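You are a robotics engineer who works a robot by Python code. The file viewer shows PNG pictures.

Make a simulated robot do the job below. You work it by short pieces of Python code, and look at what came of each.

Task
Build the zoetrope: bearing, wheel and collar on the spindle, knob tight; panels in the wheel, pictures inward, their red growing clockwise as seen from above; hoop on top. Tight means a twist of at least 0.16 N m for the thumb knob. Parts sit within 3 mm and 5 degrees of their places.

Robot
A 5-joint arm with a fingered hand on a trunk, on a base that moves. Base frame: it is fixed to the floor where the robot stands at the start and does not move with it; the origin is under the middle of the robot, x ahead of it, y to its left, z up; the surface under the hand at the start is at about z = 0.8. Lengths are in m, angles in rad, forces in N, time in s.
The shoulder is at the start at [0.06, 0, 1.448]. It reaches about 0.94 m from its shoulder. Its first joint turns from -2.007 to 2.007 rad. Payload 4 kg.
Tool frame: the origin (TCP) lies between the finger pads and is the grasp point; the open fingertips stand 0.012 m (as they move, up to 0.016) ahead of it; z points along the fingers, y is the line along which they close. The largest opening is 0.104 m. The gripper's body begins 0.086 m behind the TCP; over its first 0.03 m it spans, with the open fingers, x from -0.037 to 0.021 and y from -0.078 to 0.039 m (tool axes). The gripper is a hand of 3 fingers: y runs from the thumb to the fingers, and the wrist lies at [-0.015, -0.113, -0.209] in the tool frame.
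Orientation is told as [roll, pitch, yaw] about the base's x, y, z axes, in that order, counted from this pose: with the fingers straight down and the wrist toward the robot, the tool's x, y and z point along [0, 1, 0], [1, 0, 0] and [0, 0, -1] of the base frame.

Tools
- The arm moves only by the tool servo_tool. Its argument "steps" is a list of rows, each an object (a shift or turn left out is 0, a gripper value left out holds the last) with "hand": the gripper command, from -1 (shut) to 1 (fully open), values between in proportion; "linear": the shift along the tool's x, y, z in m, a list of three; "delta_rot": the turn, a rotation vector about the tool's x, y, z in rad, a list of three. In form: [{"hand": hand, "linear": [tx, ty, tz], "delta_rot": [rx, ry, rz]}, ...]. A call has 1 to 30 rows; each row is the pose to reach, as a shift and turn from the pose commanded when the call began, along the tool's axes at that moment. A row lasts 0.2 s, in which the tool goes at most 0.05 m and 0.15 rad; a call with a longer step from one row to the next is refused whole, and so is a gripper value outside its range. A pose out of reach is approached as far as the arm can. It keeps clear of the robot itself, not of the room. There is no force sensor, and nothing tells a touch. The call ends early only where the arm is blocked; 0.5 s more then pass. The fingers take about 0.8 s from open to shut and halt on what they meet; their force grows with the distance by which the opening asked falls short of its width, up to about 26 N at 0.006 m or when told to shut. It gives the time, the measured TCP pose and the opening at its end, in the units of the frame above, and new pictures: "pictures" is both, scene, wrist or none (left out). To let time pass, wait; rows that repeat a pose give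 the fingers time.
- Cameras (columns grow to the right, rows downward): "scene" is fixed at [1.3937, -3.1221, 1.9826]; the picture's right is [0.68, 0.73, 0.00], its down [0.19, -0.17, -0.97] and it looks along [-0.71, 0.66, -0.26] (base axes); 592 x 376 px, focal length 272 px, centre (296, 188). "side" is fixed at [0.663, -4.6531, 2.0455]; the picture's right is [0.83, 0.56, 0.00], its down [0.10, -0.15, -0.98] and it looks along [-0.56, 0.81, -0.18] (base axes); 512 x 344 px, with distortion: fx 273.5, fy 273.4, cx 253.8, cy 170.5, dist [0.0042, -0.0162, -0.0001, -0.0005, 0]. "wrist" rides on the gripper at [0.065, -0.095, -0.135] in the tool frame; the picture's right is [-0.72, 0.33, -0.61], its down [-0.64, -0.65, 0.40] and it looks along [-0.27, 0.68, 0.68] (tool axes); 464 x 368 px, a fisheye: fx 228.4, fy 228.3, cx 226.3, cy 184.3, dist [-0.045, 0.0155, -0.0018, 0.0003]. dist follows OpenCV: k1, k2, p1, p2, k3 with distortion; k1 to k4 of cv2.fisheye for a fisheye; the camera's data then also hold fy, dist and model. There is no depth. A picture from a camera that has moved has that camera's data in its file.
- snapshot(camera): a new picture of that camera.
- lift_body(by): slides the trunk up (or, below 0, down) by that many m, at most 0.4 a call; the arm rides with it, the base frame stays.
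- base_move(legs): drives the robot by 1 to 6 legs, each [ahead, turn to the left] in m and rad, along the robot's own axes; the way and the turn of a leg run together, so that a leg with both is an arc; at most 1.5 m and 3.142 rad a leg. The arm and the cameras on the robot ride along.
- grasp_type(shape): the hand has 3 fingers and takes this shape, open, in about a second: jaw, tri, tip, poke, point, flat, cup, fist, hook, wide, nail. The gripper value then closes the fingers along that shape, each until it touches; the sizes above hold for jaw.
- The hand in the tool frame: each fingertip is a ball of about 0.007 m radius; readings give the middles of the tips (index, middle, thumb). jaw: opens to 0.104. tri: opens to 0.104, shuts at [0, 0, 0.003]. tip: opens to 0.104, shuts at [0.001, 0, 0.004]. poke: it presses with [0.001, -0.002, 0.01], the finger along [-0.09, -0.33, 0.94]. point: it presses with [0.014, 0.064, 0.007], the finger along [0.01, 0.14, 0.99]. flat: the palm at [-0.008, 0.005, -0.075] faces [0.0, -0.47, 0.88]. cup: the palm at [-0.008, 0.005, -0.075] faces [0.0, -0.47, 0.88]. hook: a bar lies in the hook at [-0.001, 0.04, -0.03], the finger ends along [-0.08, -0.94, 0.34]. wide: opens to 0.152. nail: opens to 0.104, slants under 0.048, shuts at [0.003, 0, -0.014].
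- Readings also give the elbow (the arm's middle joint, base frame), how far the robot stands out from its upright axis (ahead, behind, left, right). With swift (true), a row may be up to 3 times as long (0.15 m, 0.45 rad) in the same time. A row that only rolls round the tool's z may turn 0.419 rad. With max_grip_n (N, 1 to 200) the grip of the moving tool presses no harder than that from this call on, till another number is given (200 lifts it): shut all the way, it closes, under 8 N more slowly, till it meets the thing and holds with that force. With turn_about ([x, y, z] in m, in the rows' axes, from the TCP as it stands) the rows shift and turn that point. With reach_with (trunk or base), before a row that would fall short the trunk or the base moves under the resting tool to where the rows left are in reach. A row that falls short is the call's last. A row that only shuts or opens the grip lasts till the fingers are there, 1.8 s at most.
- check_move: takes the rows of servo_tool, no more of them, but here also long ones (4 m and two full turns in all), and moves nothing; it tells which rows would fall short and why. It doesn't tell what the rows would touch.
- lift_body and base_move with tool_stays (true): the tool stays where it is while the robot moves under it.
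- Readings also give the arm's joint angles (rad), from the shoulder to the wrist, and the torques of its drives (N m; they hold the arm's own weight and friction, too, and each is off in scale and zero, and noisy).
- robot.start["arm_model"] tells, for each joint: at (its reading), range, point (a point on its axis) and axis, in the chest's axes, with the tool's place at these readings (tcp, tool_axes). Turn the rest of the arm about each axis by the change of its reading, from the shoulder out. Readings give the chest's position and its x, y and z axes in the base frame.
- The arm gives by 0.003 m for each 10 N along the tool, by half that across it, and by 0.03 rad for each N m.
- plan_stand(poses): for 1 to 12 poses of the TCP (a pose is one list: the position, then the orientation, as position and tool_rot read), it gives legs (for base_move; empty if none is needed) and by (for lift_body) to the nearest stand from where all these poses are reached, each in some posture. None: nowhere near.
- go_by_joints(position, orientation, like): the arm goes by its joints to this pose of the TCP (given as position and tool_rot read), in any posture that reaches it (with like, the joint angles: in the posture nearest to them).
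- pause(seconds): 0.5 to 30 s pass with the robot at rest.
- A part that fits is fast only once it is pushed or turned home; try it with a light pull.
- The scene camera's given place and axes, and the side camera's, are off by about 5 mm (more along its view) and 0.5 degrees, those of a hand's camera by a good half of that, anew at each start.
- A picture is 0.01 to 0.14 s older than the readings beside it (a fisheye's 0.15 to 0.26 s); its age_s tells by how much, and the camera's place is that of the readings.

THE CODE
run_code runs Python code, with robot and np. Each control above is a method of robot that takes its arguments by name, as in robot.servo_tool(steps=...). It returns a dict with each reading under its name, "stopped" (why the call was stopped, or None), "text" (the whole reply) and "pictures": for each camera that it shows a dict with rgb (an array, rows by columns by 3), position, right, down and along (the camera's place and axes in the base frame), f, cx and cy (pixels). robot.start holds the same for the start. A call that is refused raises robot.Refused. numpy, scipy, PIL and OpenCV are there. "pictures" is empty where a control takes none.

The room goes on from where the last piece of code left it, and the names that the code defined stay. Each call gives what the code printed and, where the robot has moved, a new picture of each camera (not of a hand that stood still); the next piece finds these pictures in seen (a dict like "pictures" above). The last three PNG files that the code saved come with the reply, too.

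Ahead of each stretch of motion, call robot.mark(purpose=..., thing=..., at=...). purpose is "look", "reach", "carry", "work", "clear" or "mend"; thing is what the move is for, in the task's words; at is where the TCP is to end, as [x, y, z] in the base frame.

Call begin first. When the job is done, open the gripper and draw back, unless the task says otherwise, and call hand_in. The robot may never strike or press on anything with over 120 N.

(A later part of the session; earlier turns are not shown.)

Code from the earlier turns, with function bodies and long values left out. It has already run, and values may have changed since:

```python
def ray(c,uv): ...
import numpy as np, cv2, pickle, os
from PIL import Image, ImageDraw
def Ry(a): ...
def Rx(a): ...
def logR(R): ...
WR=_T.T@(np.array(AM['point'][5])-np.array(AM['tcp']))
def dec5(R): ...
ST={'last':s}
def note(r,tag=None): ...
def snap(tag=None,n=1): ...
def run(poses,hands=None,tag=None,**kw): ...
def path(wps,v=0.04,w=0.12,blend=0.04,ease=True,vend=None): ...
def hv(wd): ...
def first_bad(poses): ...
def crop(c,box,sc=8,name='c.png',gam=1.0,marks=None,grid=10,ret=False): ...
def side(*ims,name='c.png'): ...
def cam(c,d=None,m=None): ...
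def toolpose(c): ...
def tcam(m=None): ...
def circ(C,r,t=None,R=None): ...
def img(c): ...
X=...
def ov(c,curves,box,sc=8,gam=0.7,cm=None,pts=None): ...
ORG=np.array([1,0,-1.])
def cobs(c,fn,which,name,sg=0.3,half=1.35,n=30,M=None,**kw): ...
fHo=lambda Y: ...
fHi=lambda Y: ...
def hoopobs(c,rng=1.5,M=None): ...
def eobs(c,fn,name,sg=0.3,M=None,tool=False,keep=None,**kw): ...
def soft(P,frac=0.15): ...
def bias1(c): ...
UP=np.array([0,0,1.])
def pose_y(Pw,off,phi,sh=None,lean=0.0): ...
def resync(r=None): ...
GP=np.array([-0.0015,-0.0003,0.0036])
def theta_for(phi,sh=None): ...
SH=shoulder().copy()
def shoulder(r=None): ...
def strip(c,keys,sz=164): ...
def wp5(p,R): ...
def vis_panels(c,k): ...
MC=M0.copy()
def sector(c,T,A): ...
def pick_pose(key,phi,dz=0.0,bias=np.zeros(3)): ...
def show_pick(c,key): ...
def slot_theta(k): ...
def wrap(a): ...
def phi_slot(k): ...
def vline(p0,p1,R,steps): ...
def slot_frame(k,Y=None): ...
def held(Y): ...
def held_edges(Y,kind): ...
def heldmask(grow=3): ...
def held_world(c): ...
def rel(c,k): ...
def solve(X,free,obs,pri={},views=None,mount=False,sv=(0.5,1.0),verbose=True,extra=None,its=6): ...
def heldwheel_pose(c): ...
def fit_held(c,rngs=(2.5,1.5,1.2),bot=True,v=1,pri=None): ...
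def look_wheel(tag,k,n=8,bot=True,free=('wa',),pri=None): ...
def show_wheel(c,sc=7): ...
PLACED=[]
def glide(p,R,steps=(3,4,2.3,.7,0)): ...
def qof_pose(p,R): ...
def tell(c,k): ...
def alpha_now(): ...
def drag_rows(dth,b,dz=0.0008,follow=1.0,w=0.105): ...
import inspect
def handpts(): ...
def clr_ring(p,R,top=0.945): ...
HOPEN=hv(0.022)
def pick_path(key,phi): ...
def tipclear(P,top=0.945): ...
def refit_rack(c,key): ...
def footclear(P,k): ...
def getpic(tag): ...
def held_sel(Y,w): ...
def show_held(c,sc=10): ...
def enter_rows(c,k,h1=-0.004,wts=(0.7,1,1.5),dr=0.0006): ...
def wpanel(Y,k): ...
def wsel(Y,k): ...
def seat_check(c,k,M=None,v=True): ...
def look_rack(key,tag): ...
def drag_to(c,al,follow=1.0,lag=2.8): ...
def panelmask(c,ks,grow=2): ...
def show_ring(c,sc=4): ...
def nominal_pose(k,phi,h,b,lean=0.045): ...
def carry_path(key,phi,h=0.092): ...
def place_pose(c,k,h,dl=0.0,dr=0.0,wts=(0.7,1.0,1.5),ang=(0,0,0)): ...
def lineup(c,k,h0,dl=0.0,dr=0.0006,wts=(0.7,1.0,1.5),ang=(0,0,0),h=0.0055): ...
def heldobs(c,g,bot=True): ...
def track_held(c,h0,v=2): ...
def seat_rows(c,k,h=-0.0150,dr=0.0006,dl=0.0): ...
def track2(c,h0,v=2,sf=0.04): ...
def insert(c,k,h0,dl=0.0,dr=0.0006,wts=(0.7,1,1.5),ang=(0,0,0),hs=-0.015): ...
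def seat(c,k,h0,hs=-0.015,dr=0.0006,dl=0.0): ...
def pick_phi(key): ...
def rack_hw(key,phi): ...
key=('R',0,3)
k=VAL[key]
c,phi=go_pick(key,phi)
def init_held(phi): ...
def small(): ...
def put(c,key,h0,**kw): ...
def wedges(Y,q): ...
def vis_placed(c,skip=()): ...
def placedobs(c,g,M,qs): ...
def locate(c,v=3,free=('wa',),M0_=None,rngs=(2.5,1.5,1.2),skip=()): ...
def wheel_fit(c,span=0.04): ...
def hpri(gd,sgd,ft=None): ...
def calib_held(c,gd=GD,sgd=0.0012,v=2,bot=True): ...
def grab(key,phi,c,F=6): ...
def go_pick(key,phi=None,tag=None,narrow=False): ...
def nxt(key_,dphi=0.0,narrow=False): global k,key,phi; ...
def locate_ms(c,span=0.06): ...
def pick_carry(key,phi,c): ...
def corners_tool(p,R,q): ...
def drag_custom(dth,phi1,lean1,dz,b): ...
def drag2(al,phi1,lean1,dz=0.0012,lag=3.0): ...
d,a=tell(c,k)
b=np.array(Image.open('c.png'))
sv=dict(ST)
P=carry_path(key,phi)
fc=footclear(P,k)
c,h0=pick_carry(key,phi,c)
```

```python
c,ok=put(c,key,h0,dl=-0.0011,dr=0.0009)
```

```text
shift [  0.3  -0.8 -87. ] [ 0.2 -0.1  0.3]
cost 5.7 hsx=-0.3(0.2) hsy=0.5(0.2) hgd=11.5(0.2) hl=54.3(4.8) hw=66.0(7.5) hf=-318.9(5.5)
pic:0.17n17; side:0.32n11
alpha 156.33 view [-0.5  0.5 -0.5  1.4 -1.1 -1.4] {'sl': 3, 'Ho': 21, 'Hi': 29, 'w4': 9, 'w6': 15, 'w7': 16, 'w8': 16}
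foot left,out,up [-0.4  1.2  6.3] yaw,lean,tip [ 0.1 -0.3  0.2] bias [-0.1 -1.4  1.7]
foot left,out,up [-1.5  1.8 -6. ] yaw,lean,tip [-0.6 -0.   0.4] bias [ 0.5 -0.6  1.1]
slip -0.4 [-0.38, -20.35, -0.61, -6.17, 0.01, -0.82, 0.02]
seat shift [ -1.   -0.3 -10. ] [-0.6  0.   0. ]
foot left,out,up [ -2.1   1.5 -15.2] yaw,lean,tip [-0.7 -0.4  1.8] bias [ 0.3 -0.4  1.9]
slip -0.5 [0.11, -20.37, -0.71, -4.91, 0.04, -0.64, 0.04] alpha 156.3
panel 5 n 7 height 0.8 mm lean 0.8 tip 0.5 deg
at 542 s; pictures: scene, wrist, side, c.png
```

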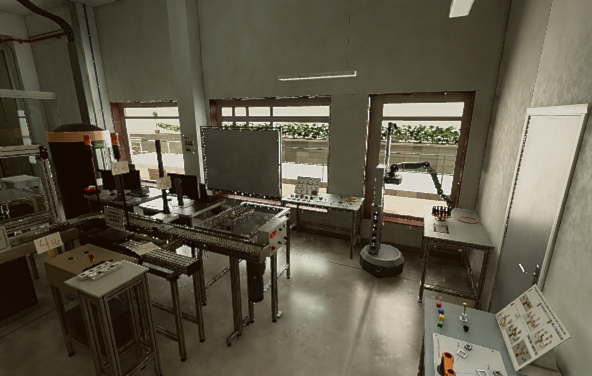

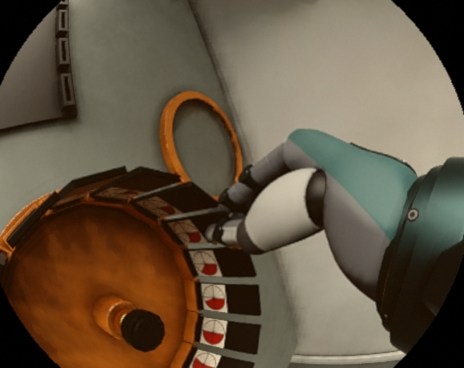

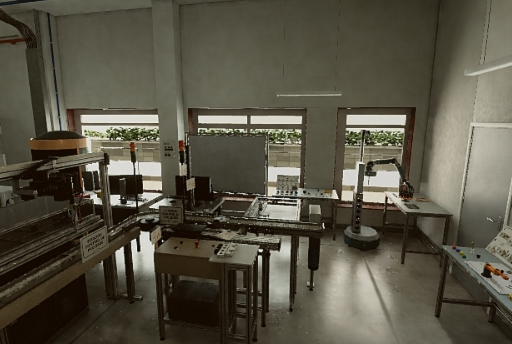

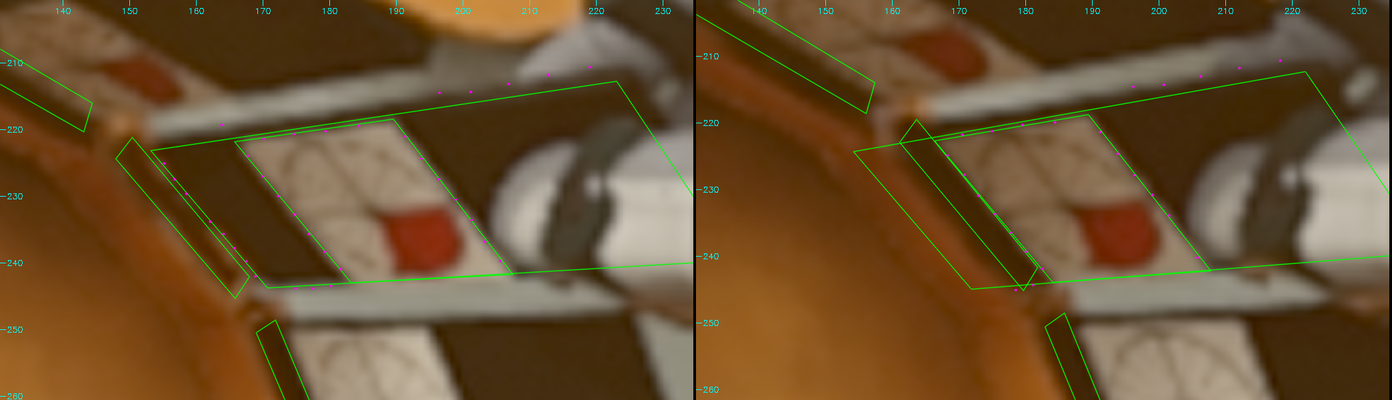

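```python
PLACED.append(5)
k7=getpic('K7'); tc=tcam()
pts=np.array([(262,264),(290,247),(323,231),(335,258),(350,280),(377,303),(382,330),(403,352)],float)
top=np.array([(292,133),(340,139),(380,156),(415,172),(425,160),(450,156)],float)
for nm,P_ in (('under',pts),('top',top)):
    d=ray(tc,P_); 
    for xm in (-0.005,-0.015):
        t=(xm-tc['position'][0])/d[:,0]; print(nm,xm,np.round((tc['position']+d*t[:,None])[:,1:]*1e3).tolist())
side(crop(k7,(200,110,464,368),3,gam=.7,ret=True,grid=20,marks=[(pts,(255,0,255)),(top,(0,255,0))]))
am=robot.start['arm_model']; print(am)
print(X['hx'],X['hy'],X['hz'],X['hro'],X['hri'])
```

```text
under -0.005 [[-43.0, -53.0], [-37.0, -70.0], [-34.0, -89.0], [-50.0, -96.0], [-61.0, -103.0], [-72.0, -114.0], [-81.0, -116.0], [-89.0, -123.0]]
under -0.015 [[-35.0, -41.0], [-28.0, -61.0], [-24.0, -82.0], [-43.0, -90.0], [-56.0, -98.0], [-68.0, -111.0], [-79.0, -113.0], [-88.0, -121.0]]
top -0.005 [[96.0, -51.0], [35.0, -101.0], [-2.0, -123.0], [-24.0, -137.0], [-20.0, -144.0], [-26.0, -155.0]]
top -0.015 [[124.0, -39.0], [54.0, -96.0], [11.0, -122.0], [-13.0, -137.0], [-9.0, -145.0], [-15.0, -158.0]]
{'at': [-1.23901, 1.76261, 0.0, 2.23158, 0.0, -1.99666, 0.05585], 'range': [[-1.95477, 1.95477], [-0.31416, 2.70526], [0.0, 0.0], [0.03491, 2.56563], [0.0, 0.0], [-2.00713, 2.00713], [-3.00197, 3.00197]], 'point': [[0.06, -0.0003, -0.0999], [0.06, -0.0003, 0.0001], [0.0926, 0.0942, -0.0193], [0.1662, 0.308, -0.1013], [0.1464, 0.2505, -0.2041], [0.0872, 0.0788, -0.3628], [0.108, 0.1391, -0.3918]], 'axis': [[0.0, 0.0002, -1.0], [-0.9454, 0.3258, 0.0001], [0.0, 0.0, 0.0], [-0.9454, 0.3258, 0.0001], [0.0, 0.0, 0.0], [-0.9454, 0.3258, 0.0001], [0.2966, 0.8608, -0.4137]], 'slides': [False, False, False, False, False, False, False], 'tcp': [0.1363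, 0.2735, -0.4915], 'tool_axes': [[-0.9364, 0.3471, 0.0509], [0.3282, 0.8154, 0.477], [0.124, 0.4634, -0.8774]]}
0.5301739297176101 0.41071209079684273 0.811940775757585 0.10637126693375303 0.09145777594090986
at 542 s; pictures: c.png
```

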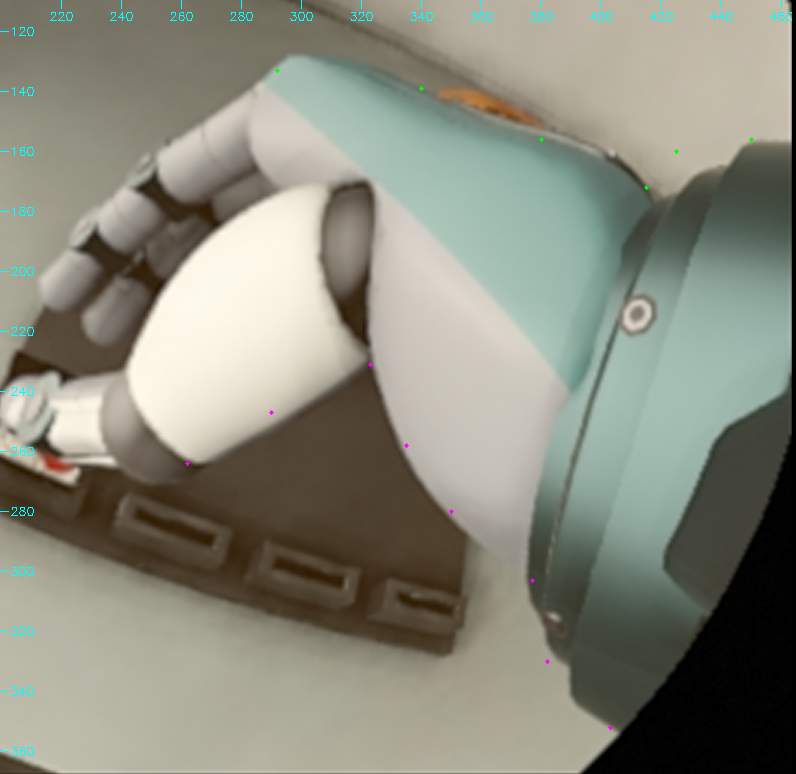

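```python
def hoop_grip(z,delta=0.175,b=np.zeros(3),H=None,tilt=0.0):
    H=np.array([X['hx'],X['hy']]) if H is None else H; yaw=0.5
    for _ in range(5):
        ey=np.array([np.cos(yaw),np.sin(yaw)]); ex=np.array([-ey[1],ey[0]]); Pw=np.r_[H+0.099*(-np.cos(delta)*ey+np.sin(delta)*ex),z]-b
        p,R,yaw=pose_y(Pw,GP,0.0,lean=tilt)
    return p,R
def axis_clear(p,R):
    t=np.linspace(0,2*np.pi,360); Q=(np.c_[X['sx']+0.1005*np.cos(t),X['sy']+0.1005*np.sin(t),np.full(360,0.9455)]-p)@R-np.array([-0.015,-0.113,-0.209]); a=np.array([0,0.602,0.799]); s=np.clip(Q@a,0,0.11)
    d=np.linalg.norm(Q-s[:,None]*a,axis=1); return round(d.min()*1e3),round(s[d.argmin()]*1e3)
for dl in (0,0.175,0.26):
    p,R=hoop_grip(0.8085,dl); w=p+R@WR; print(dl,np.round(p,4),np.round(dec5(R),3),'axis to drum',axis_clear(p,R),'wrist dist',np.linalg.norm(w-SH+UP*0.2))
p1,R1=hoop_grip(1.046,b=np.array([0,-0.0015,0.001])); print(p1)
p0=ST['p'].copy(); _,t0,r0=dec5(ST['R']); _,t1,r1=dec5(R1)
P=soft(path([(np.r_[p0[:2],1.0],t0,r0),(p1,t1,r1)],v=0.04,blend=0.035)); P+=[P[-1]]
print(len(P),tipclear(P),[np.round(q[0],3).tolist() for q in P]); print(first_bad(P))
```

```text
0 [0.4438 0.363  0.8121] [ 0.52  0.   -0.  ] axis to drum (51, 59) wrist dist 0.6656405581892032
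0.175 [0.4372 0.3768 0.8121] [ 0.54  0.   -0.  ] axis to drum (57, 56) wrist dist 0.6672055690283283
0.26 [0.4348 0.3839 0.8121] [ 0.55  0.   -0.  ] axis to drum (62, 53) wrist dist 0.6688972527636431
[0.4372 0.3782 1.0486]
9 0.034700819686622204 [[0.374, 0.262, 0.95], [0.375, 0.263, 0.982], [0.385, 0.282, 1.008], [0.4, 0.31, 1.02], [0.416, 0.339, 1.032], [0.43, 0.364, 1.043], [0.436, 0.376, 1.048], [0.437, 0.378, 1.049], [0.437, 0.378, 1.049]]
(None, None)
at 542 s; pictures: scene, wrist, side
```

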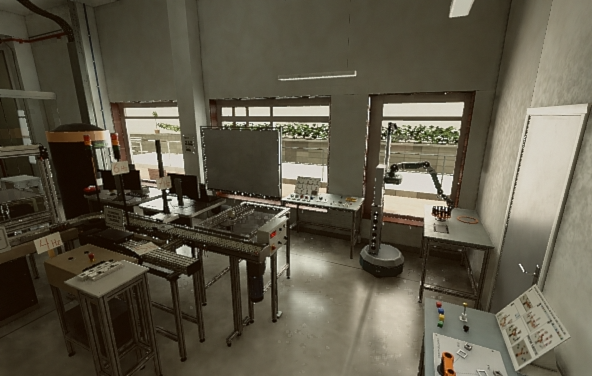

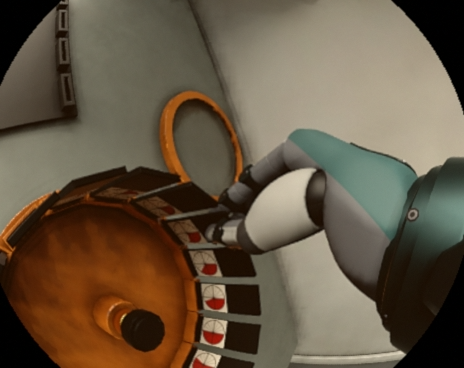

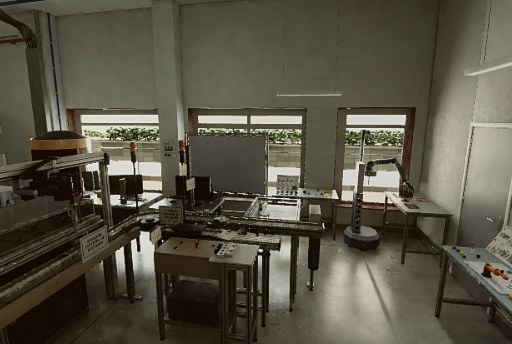

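```python
robot.mark(purpose='clear',thing='panel',at=[float(v) for v in ST['p']+UP*0.04])
run([(ST['p'].copy(),ST['R'].copy())],[HOPEN],max_grip_n=6)
robot.mark(purpose='reach',thing='hoop',at=[float(v) for v in hoop_grip(0.8085)[0]])
r=run(P,[None,None]+[hv(0.036)]*(len(P)-2)); print(r['stopped'],r['fingertips'])
c=snap('O1',8); c['sv']=(1.0,1.5)
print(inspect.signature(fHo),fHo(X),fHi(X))
side(crop(c,(0,60,330,368),4,gam=.75,ret=True,grid=20))
```

```text
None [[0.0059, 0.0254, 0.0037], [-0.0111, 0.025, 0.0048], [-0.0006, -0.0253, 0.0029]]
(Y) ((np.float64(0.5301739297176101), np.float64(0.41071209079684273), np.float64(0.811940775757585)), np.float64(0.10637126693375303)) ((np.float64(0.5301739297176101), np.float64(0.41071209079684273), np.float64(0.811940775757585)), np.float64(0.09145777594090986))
at 545 s; pictures: scene, wrist, side, c.png
```

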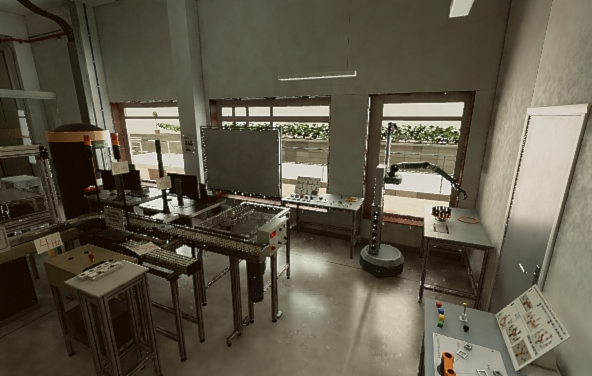

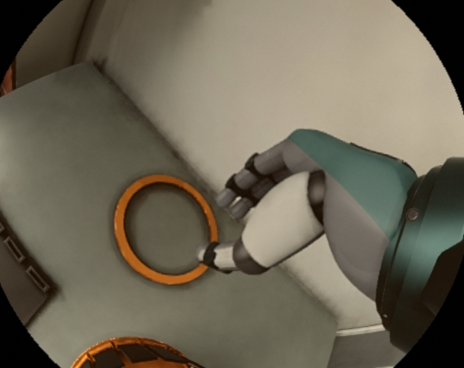

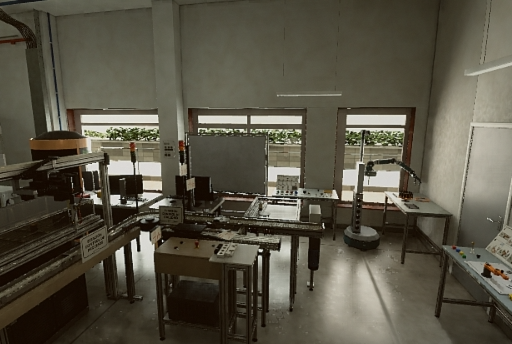

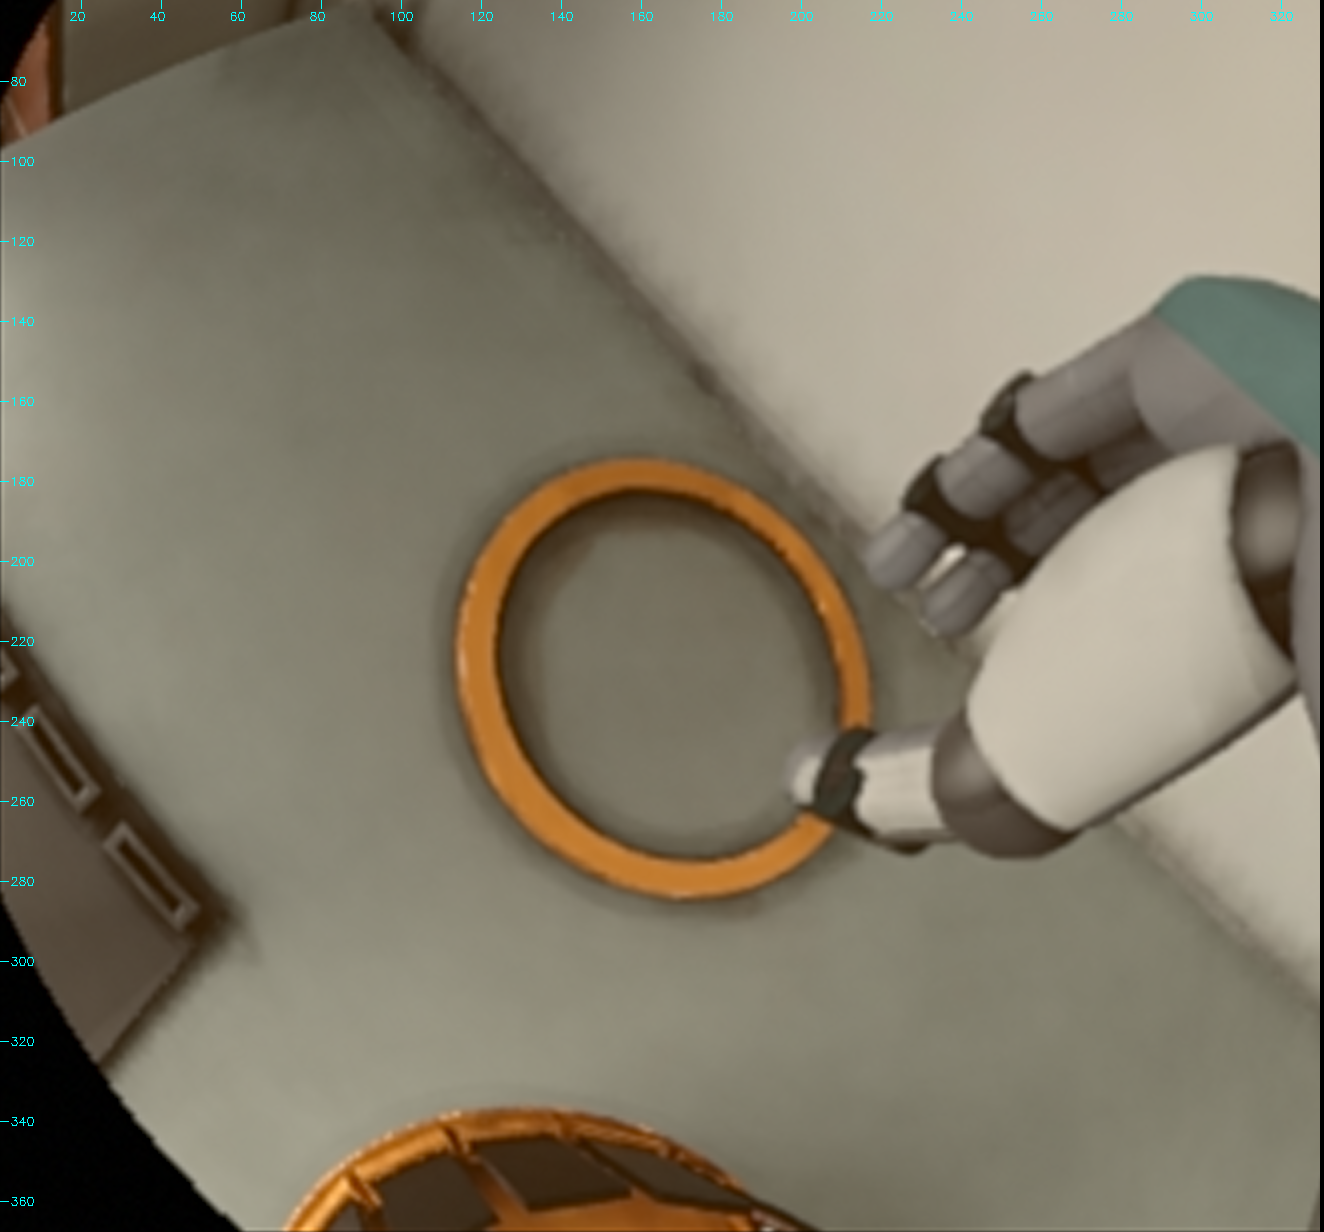

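```python
for g in (2.5,1.5): solve(X,[],hoopobs(c,g),views=[c],verbose=2 if g<2 else 0)
print(np.round(bias1(c)*1e3,1)); pa,Ra=toolpose(c); print(axis_clear(pa-UP*0.2,Ra))
assert np.linalg.norm(bias1(c))<0.005 and axis_clear(pa-UP*0.2,Ra)[0]>70
r=robot.lift_body(by=-0.2); note(r); print(r['text'])
SH=SH-UP*0.2; old=ST['p'].copy(); oldR=ST['R'].copy(); resync(r); print(np.round(ST['p']-old,4),np.round(logR(ST['R']@oldR.T),4))
c=snap('O2',8); side(crop(c,(60,30,330,330),4,gam=.7,ret=True,grid=20))
```

```text
cost 2.3 
Ho:0.11n24; Hi:0.08n28
O1 [ 1.2 -0.1  1.  -0.1 -1.1 -0.1]
[0.8 0.3 1.5]
(79, 86)
clock: 548.0
position: [0.4371, 0.378, 0.8508]
tool_rot: [-0.001, -0.004, 0.544]
grip_width: 0.0345
shape: jaw
fingertips: [[0.0059, 0.0254, 0.0037], [-0.0111, 0.025, 0.0048], [-0.0006, -0.0253, 0.0029]]
joint angles: [-0.147, 1.299, 0.0, 0.883, 0.0, 0.309, 0.002]
joint torques: [-0.23, -22.49, -0.55, -8.71, 0.0, -0.85, -0.02]
elbow: [0.078, 0.1427, 1.234]
trunk travel left (down, up): [-0.692, 0.298]
robot x, y, heading: [-0.2632, -0.056, 0.392]
stands out: [0.876, 0.286, 0.326, 0.326]
chest position: [-0.2641, -0.053, 1.1775]
chest axes: [[0.9225, 0.3861, -0.0001], [-0.3861, 0.9225, -0.0001], [0.0, 0.0001, 1.0]]
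[ 0.0001 -0.0003 -0.1977] [ 0.0025 -0.0037  0.0013]
at 548 s; pictures: scene, wrist, side, c.png
```

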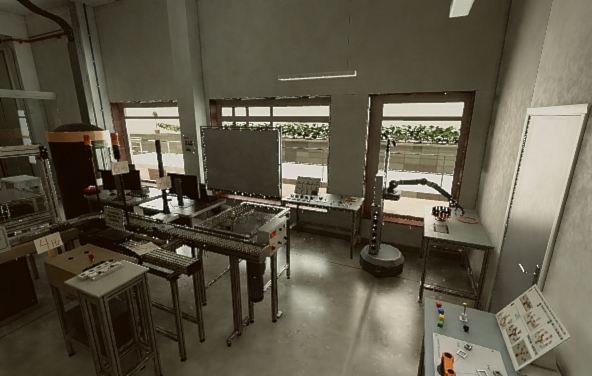

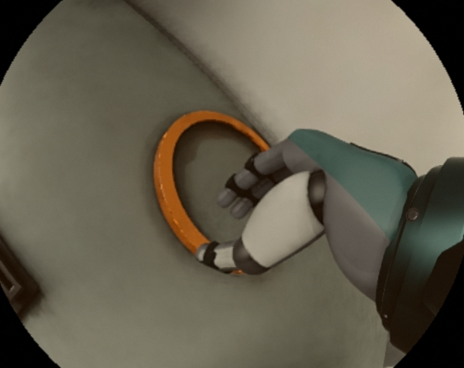

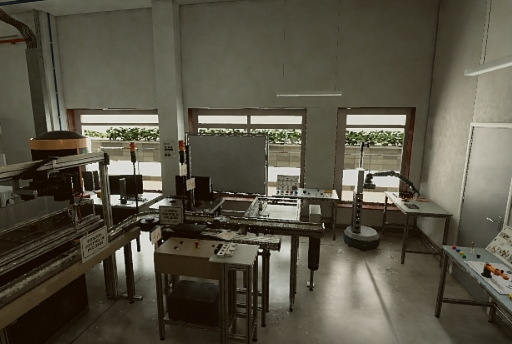

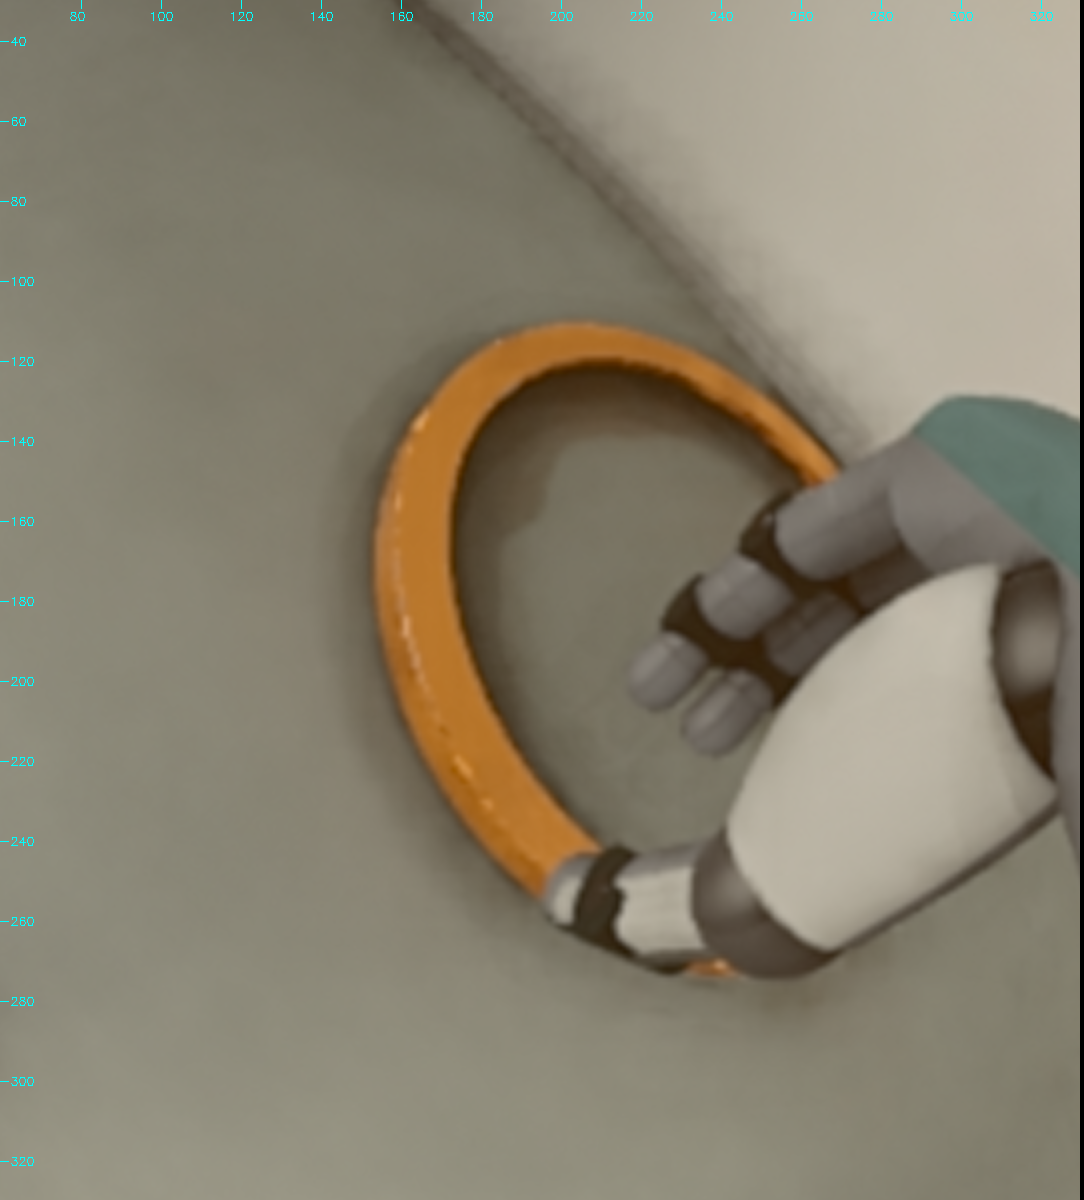

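```python
HM2=np.zeros_like(MC); 
gr=img(c); notor=((gr[...,0]-gr[...,2])<45)
poly=np.array([(212,196),(250,150),(292,126),(464,150),(464,368),(380,368),(320,240),(262,278),(225,276),(193,258),(198,238),(238,236),(240,222),(222,218)],np.int32); cv2.fillPoly(HM2,[poly],1); HM2=cv2.dilate(HM2,np.ones((5,5),np.uint8))
c['sv']=(1.2,1.5); o1=getpic('O1')
for g in (3,2,1.5): solve(X,[],hoopobs(c,g,M=HM2),views=[c],verbose=2 if g<2 else 0)
print(np.round(toolpose(c)[0]-ST['p'],4))
X.update(hzi=0.808,hzo=0.802)
fIb=lambda Y:((Y['hx'],Y['hy'],Y['hzi']),Y['hri']); fOb=lambda Y:((Y['hx'],Y['hy'],Y['hzo']),Y['hro'])
for g in (3,2,1.5):
    ob=cobs(c,fIb,'far','Ib',wts=ORG,sign=1,rng=g,thr=8,M=HM2,half=1.0)+cobs(c,fOb,'near','Ob',wts=ORG,sign=-1,rng=g,thr=8,M=HM2,half=1.0); solve(X,['hzi','hzo'],ob,verbose=2 if g<2 else 0)
C_=lambda z,r:circ(np.array([X['hx'],X['hy'],z]),r)
cur=[C_(X['hz'],X['hro']),C_(X['hz'],X['hri']),C_(0.801,X['hro'])]
box=(145,100,280,260); side(ov(c,cur,box,6,gam=.6,pts=[o[3] for o in ob]),crop(c,box,6,gam=.45,ret=True))
```

```text
cost 1.3 
Ho:0.08n11; Hi:0.11n18
O2 [ 0.5  0.3  1.   0.3 -0.2  0. ]
[0.0007 0.0006 0.0004]
cost 14.3 hzi=808.5(0.3) hzo=800.2(0.3)
Ib:0.77n9; Ob:0.14n19
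at 548 s; pictures: c.png
```

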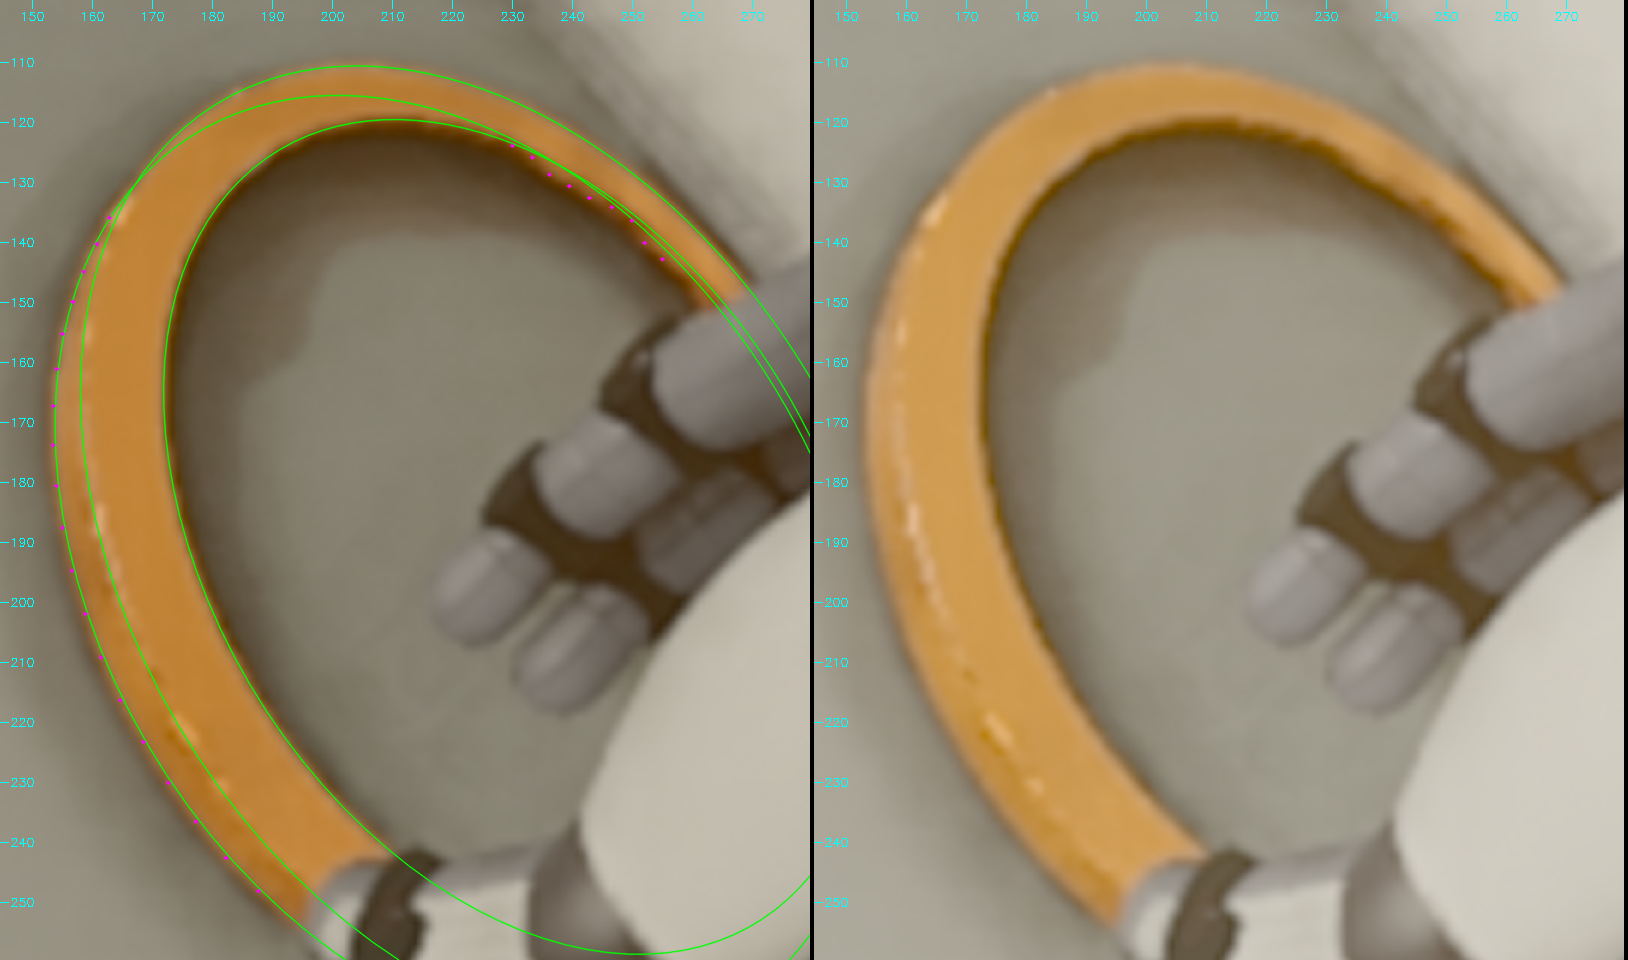

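```python
p,R=hoop_grip(0.8086,b=np.array([0.0006,0.0002,0.0006]),tilt=0.015); print(np.round(p-ST['p'],4),np.round(dec5(R),3),axis_clear(p,R))
P=glide(p,R,steps=(9,13,10,5,1.6,0.4,0)); bad=first_bad(P); print(bad); assert bad[0] is None
r=run(P); print(r['stopped'],r['position'],r['joint torques'],r['fingertips'])
c=snap('O3',8); c['sv']=(1.2,1.5)
for g in (3,2,1.5): solve(X,[],hoopobs(c,g,M=HM2),views=[c],verbose=2 if g<2 else 0)
pa,Ra=toolpose(c); print('bias',np.round(bias1(c)*1e3,1)); W=pa+np.array(r['fingertips'])@Ra.T; print('tips z',np.round(W[:,2],4),'radius',np.round(np.hypot(W[:,0]-X['hx'],W[:,1]-X['hy']),4))
box=(150,60,330,290); side(ov(c,cur,box,4,gam=.6))
```

```text
[-0.0008 -0.0013 -0.0393] [ 0.54   0.015 -0.   ] (54, 55)
(None, None)
None [0.4355, 0.3756, 0.8129] [-0.37, -20.17, -0.44, -7.07, 0.03, -0.38, -0.01] [[0.0059, 0.0254, 0.0037], [-0.0111, 0.025, 0.0048], [-0.0006, -0.0253, 0.0029]]
cost 1.2 
Ho:0.08n12; Hi:0.14n15
O3 [-0.2 -0.3 -0.4  0.  -0.2 -0. ]
bias [-0.8 -0.4  0.6]
tips z [0.8087 0.8076 0.8091] radius [0.0775 0.0741 0.1254]
at 549 s; pictures: scene, wrist, side, c.png
```

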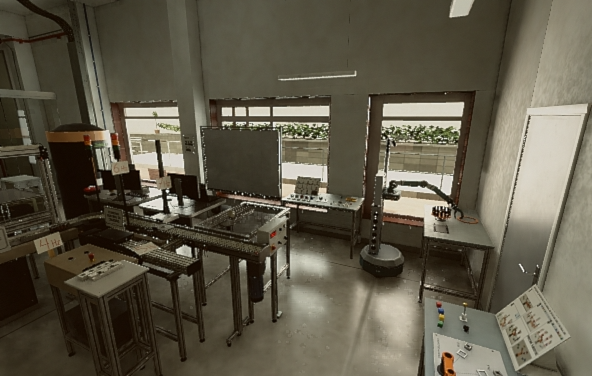

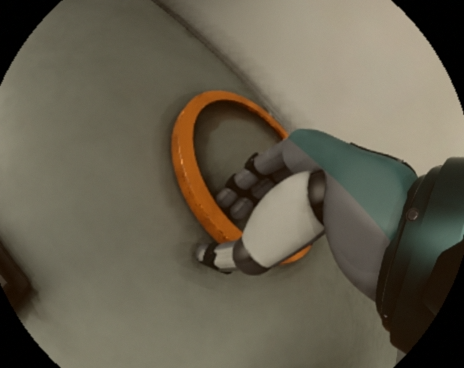

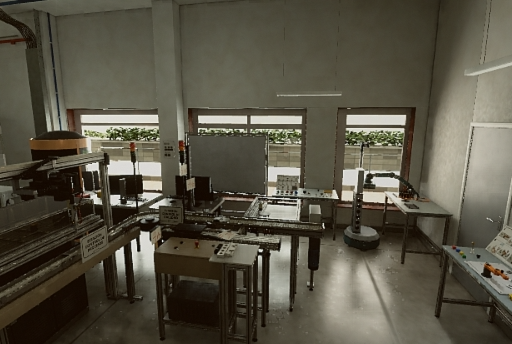

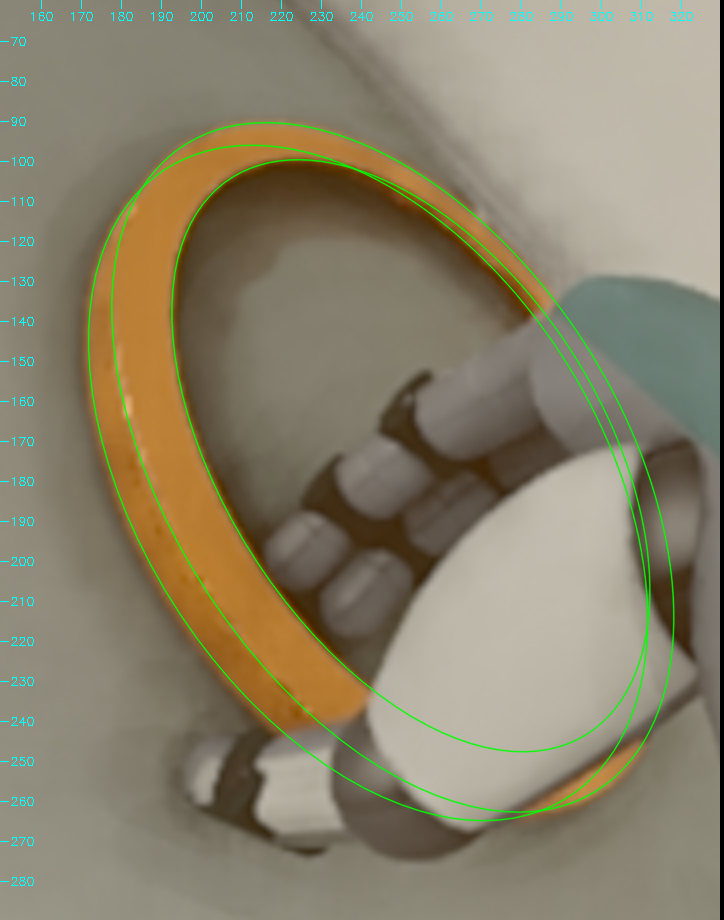

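```python
r=run([(ST['p'].copy(),ST['R'].copy())],[-1],max_grip_n=20); print(r['stopped'],r['grip_width'],r['fingertips'],r['joint torques'],r['position'])
c=snap('O4',8); c['d']=getpic('O3')['d'].copy()
cam(c); pa,Ra=toolpose(c)
# hoop pose in the tool frame: centre of its top face (ox,oy,oz), tips about tool x and y
def hoopT(Y):
    A=Rx(Y['oa'])@Ry(Y['ob'])@np.diag([1.,-1,-1]); return np.array([Y['ox'],Y['oy'],Y['oz']]),A
def hoop_edges(Y,which,ts):
    C,A=hoopT(Y); r_,dz,sg={'ot':(Y['hro'],0,-1),'it':(Y['hri'],0,1),'ob':(Y['hro'],-Y['oh'],-1),'ib':(Y['hri'],-Y['of'],1)}[which]
    er=np.c_[np.cos(ts),np.sin(ts),0*ts]; et=np.c_[-np.sin(ts),np.cos(ts),0*ts]
    return C+(er*r_+[0,0,dz])@A.T,et@A.T,(er*sg)@A.T
X.update(oh=0.0117,of=0.0033)
def set_hoop(pa,Ra,H):
    C=Ra.T@(H-pa); n=Ra.T@UP; X.update(ox=C[0],oy=C[1],oz=C[2],oa=np.arctan2(n[1],-n[2]),ob=-np.arcsin(n[0])); return hoopT(X)[1][:,2]-n
print(set_hoop(pa,Ra,np.array([X['hx'],X['hy'],X['hz']])))
HM3=np.zeros_like(MC); poly=np.array([(212,206),(228,190),(250,150),(292,126),(464,150),(464,368),(380,368),(326,236),(258,270),(225,266),(198,252),(200,230),(238,230)],np.int32); cv2.fillPoly(HM3,[poly],1); HM3=cv2.dilate(HM3,np.ones((5,5),np.uint8))
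OF=['ox','oy','oz','oa','ob']
def hoopheld_obs(c,g,M=None):
    C,A=hoopT(X); v=A.T@(tcam()['position']-C); a0=np.arctan2(v[1],v[0]); dist=np.hypot(v[0],v[1]); M=HM3 if M is None else M; o=[]
    ho=np.arccos(min(1,X['hro']/dist)); hi=np.arccos(min(1,X['hri']/dist))
    for w,ts,sg in (('ot',a0+np.linspace(ho+0.15,2*np.pi-ho-0.15,44),0.25),('it',a0+np.linspace(-hi+0.05,hi-0.05,26),0.25),('ob',a0+np.linspace(-ho+0.15,ho-0.15,22),0.35),('ib',a0+np.linspace(hi+0.3,2*np.pi-hi-0.3,24),0.8)):
        o+=eobs(c,lambda Y,w=w,ts=ts:hoop_edges(Y,w,ts),w,M=M,tool=True,wts=ORG,sign=-1 if w[0]=='o' else -1,rng=g,thr=8,sg=sg)
    return o
def hoop_curves_tool(): return [hoop_edges(X,w,np.linspace(0,2*np.pi,120))[0] for w in ('ot','it','ob')]
ob=hoopheld_obs(c,3); print([(o[5],len(o[3])) for o in ob])
side(ov(c,hoop_curves_tool(),(150,60,330,290),4,gam=.6,cm=tcam(),pts=[o[3] for o in ob]))
```

```text
None 0.0033 [[0.0059, 0.0091, 0.0052], [-0.0111, 0.0072, 0.004], [0.0002, -0.0152, 0.0038]] [-0.03, -19.86, -0.71, -6.79, 0.04, -0.77, -0.02] [0.435, 0.376, 0.8127]
[-0.  0. -0.]
[]
at 551 s; pictures: scene, wrist, side, c.png
```

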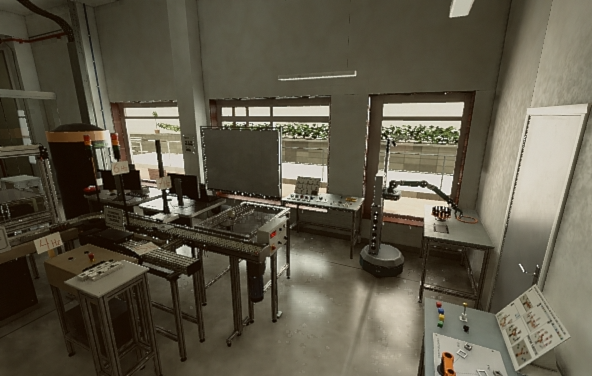

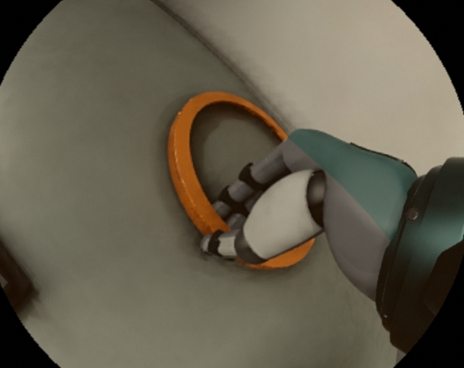

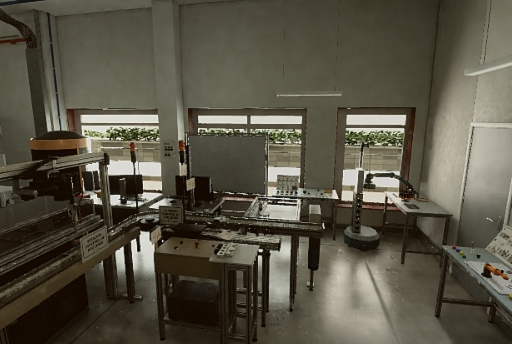

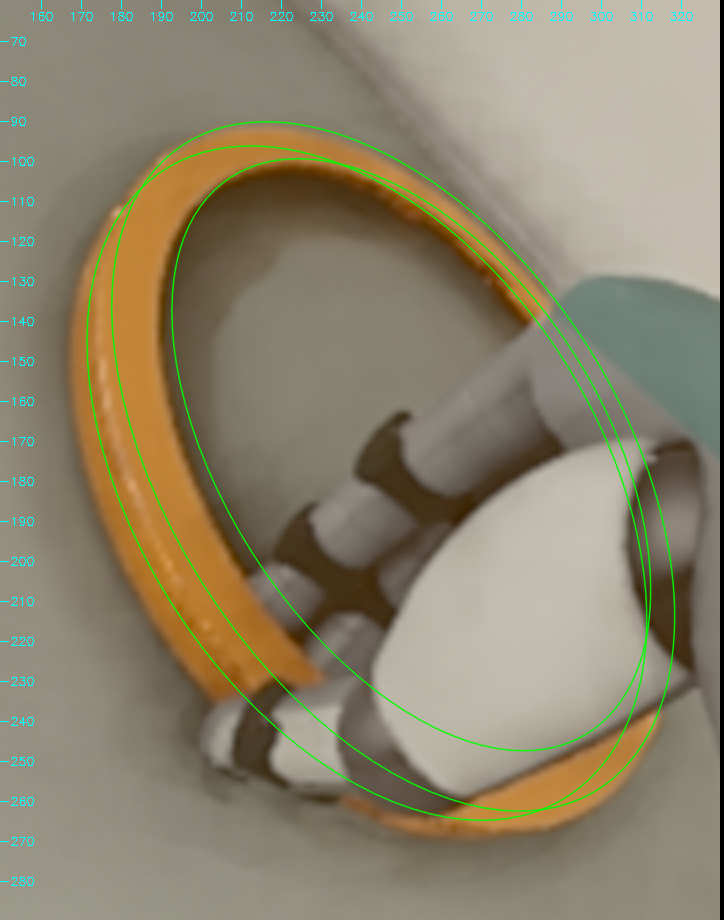

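```python
def hoopheld_obs(c,g,M=None):
    C,A=hoopT(X); v=A.T@(tcam()['position']-C); a0=np.arctan2(v[1],v[0]); dist=np.hypot(v[0],v[1]); M=HM3 if M is None else M; o=[]
    ho=np.arccos(min(1,X['hro']/dist)); hi=np.arccos(min(1,X['hri']/dist))
    for w,ts,sg in (('ot',a0+np.linspace(ho+0.15,2*np.pi-ho-0.15,44),0.25),('it',a0+np.linspace(-hi+0.05,hi-0.05,26),0.25),('ob',a0+np.linspace(-ho+0.15,ho-0.15,22),0.35),('ib',a0+np.linspace(hi+0.3,2*np.pi-hi-0.3,24),0.8)):
        o+=eobs(c,lambda Y,w=w,ts=ts:hoop_edges(Y,w,ts),w,M=M,tool=True,wts=ORG,sign=1,rng=g,thr=8,sg=sg)
    return o
def fit_hoop(c,rngs=(7,4,2,1.5),M=None,v=2,pri={}):
    for g in rngs: ob=hoopheld_obs(c,g,M); solve(X,OF,ob,pri=pri,verbose=v if g==rngs[-1] else 0)
    return ob
o3=getpic('O3'); set_hoop(*toolpose(o3),np.array([X['hx'],X['hy'],X['hz']])); print({k_:round(X[k_]*1e3,1) for k_ in OF}); fit_hoop(o3,(2,1.5),M=HM2)
ob=fit_hoop(c)
def tips_in_hoop(ft):
    C,A=hoopT(X); q=(np.array(ft)-C)@A; return np.round(np.c_[np.hypot(q[:,0],q[:,1]),q[:,2]]*1e3,1).tolist()
print('tips (radius, height over top)',tips_in_hoop(r['fingertips']))
C,A=hoopT(X); pa,Ra=toolpose(c); Cw=pa+Ra@C; nw=Ra@A[:,2]; print('centre',np.round(Cw,4),'normal',np.round(nw,3))
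W=pa+hoop_edges(X,'ob',np.linspace(0,2*np.pi,60))[0]@Ra.T; print('skirt z',W[:,2].min(),W[:,2].max())
side(ov(c,hoop_curves_tool(),(150,70,330,290),5,gam=.6,cm=tcam(),pts=[o[3] for o in ob]),crop(c,(185,180,275,275),10,gam=.6,ret=True))
```

```text
{'ox': np.float64(-19.1), 'oy': np.float64(98.7), 'oz': np.float64(1.1), 'oa': np.float64(8.7), 'ob': np.float64(-0.8)}
cost 5.2 ox=-19.2(0.1) oy=97.8(0.3) oz=0.5(0.3) oa=11.1(1.9) ob=-1.3(3.5)
ot:0.12n20; it:0.14n13; ob:0.15n13; ib:1.00n7
cost 6.7 ox=-18.4(0.1) oy=93.3(0.3) oz=1.1(0.2) oa=9.2(1.9) ob=-3.4(3.4)
ot:0.11n23; it:0.09n14; ob:0.15n12; ib:1.44n8
tips (radius, height over top) [[87.6, -4.8], [86.4, -3.7], [110.1, -3.7]]
centre [0.5252 0.4084 0.8116] normal [-0.     0.001  1.   ]
skirt z 0.7997917024132191 0.8000708315454437
at 551 s; pictures: c.png
```

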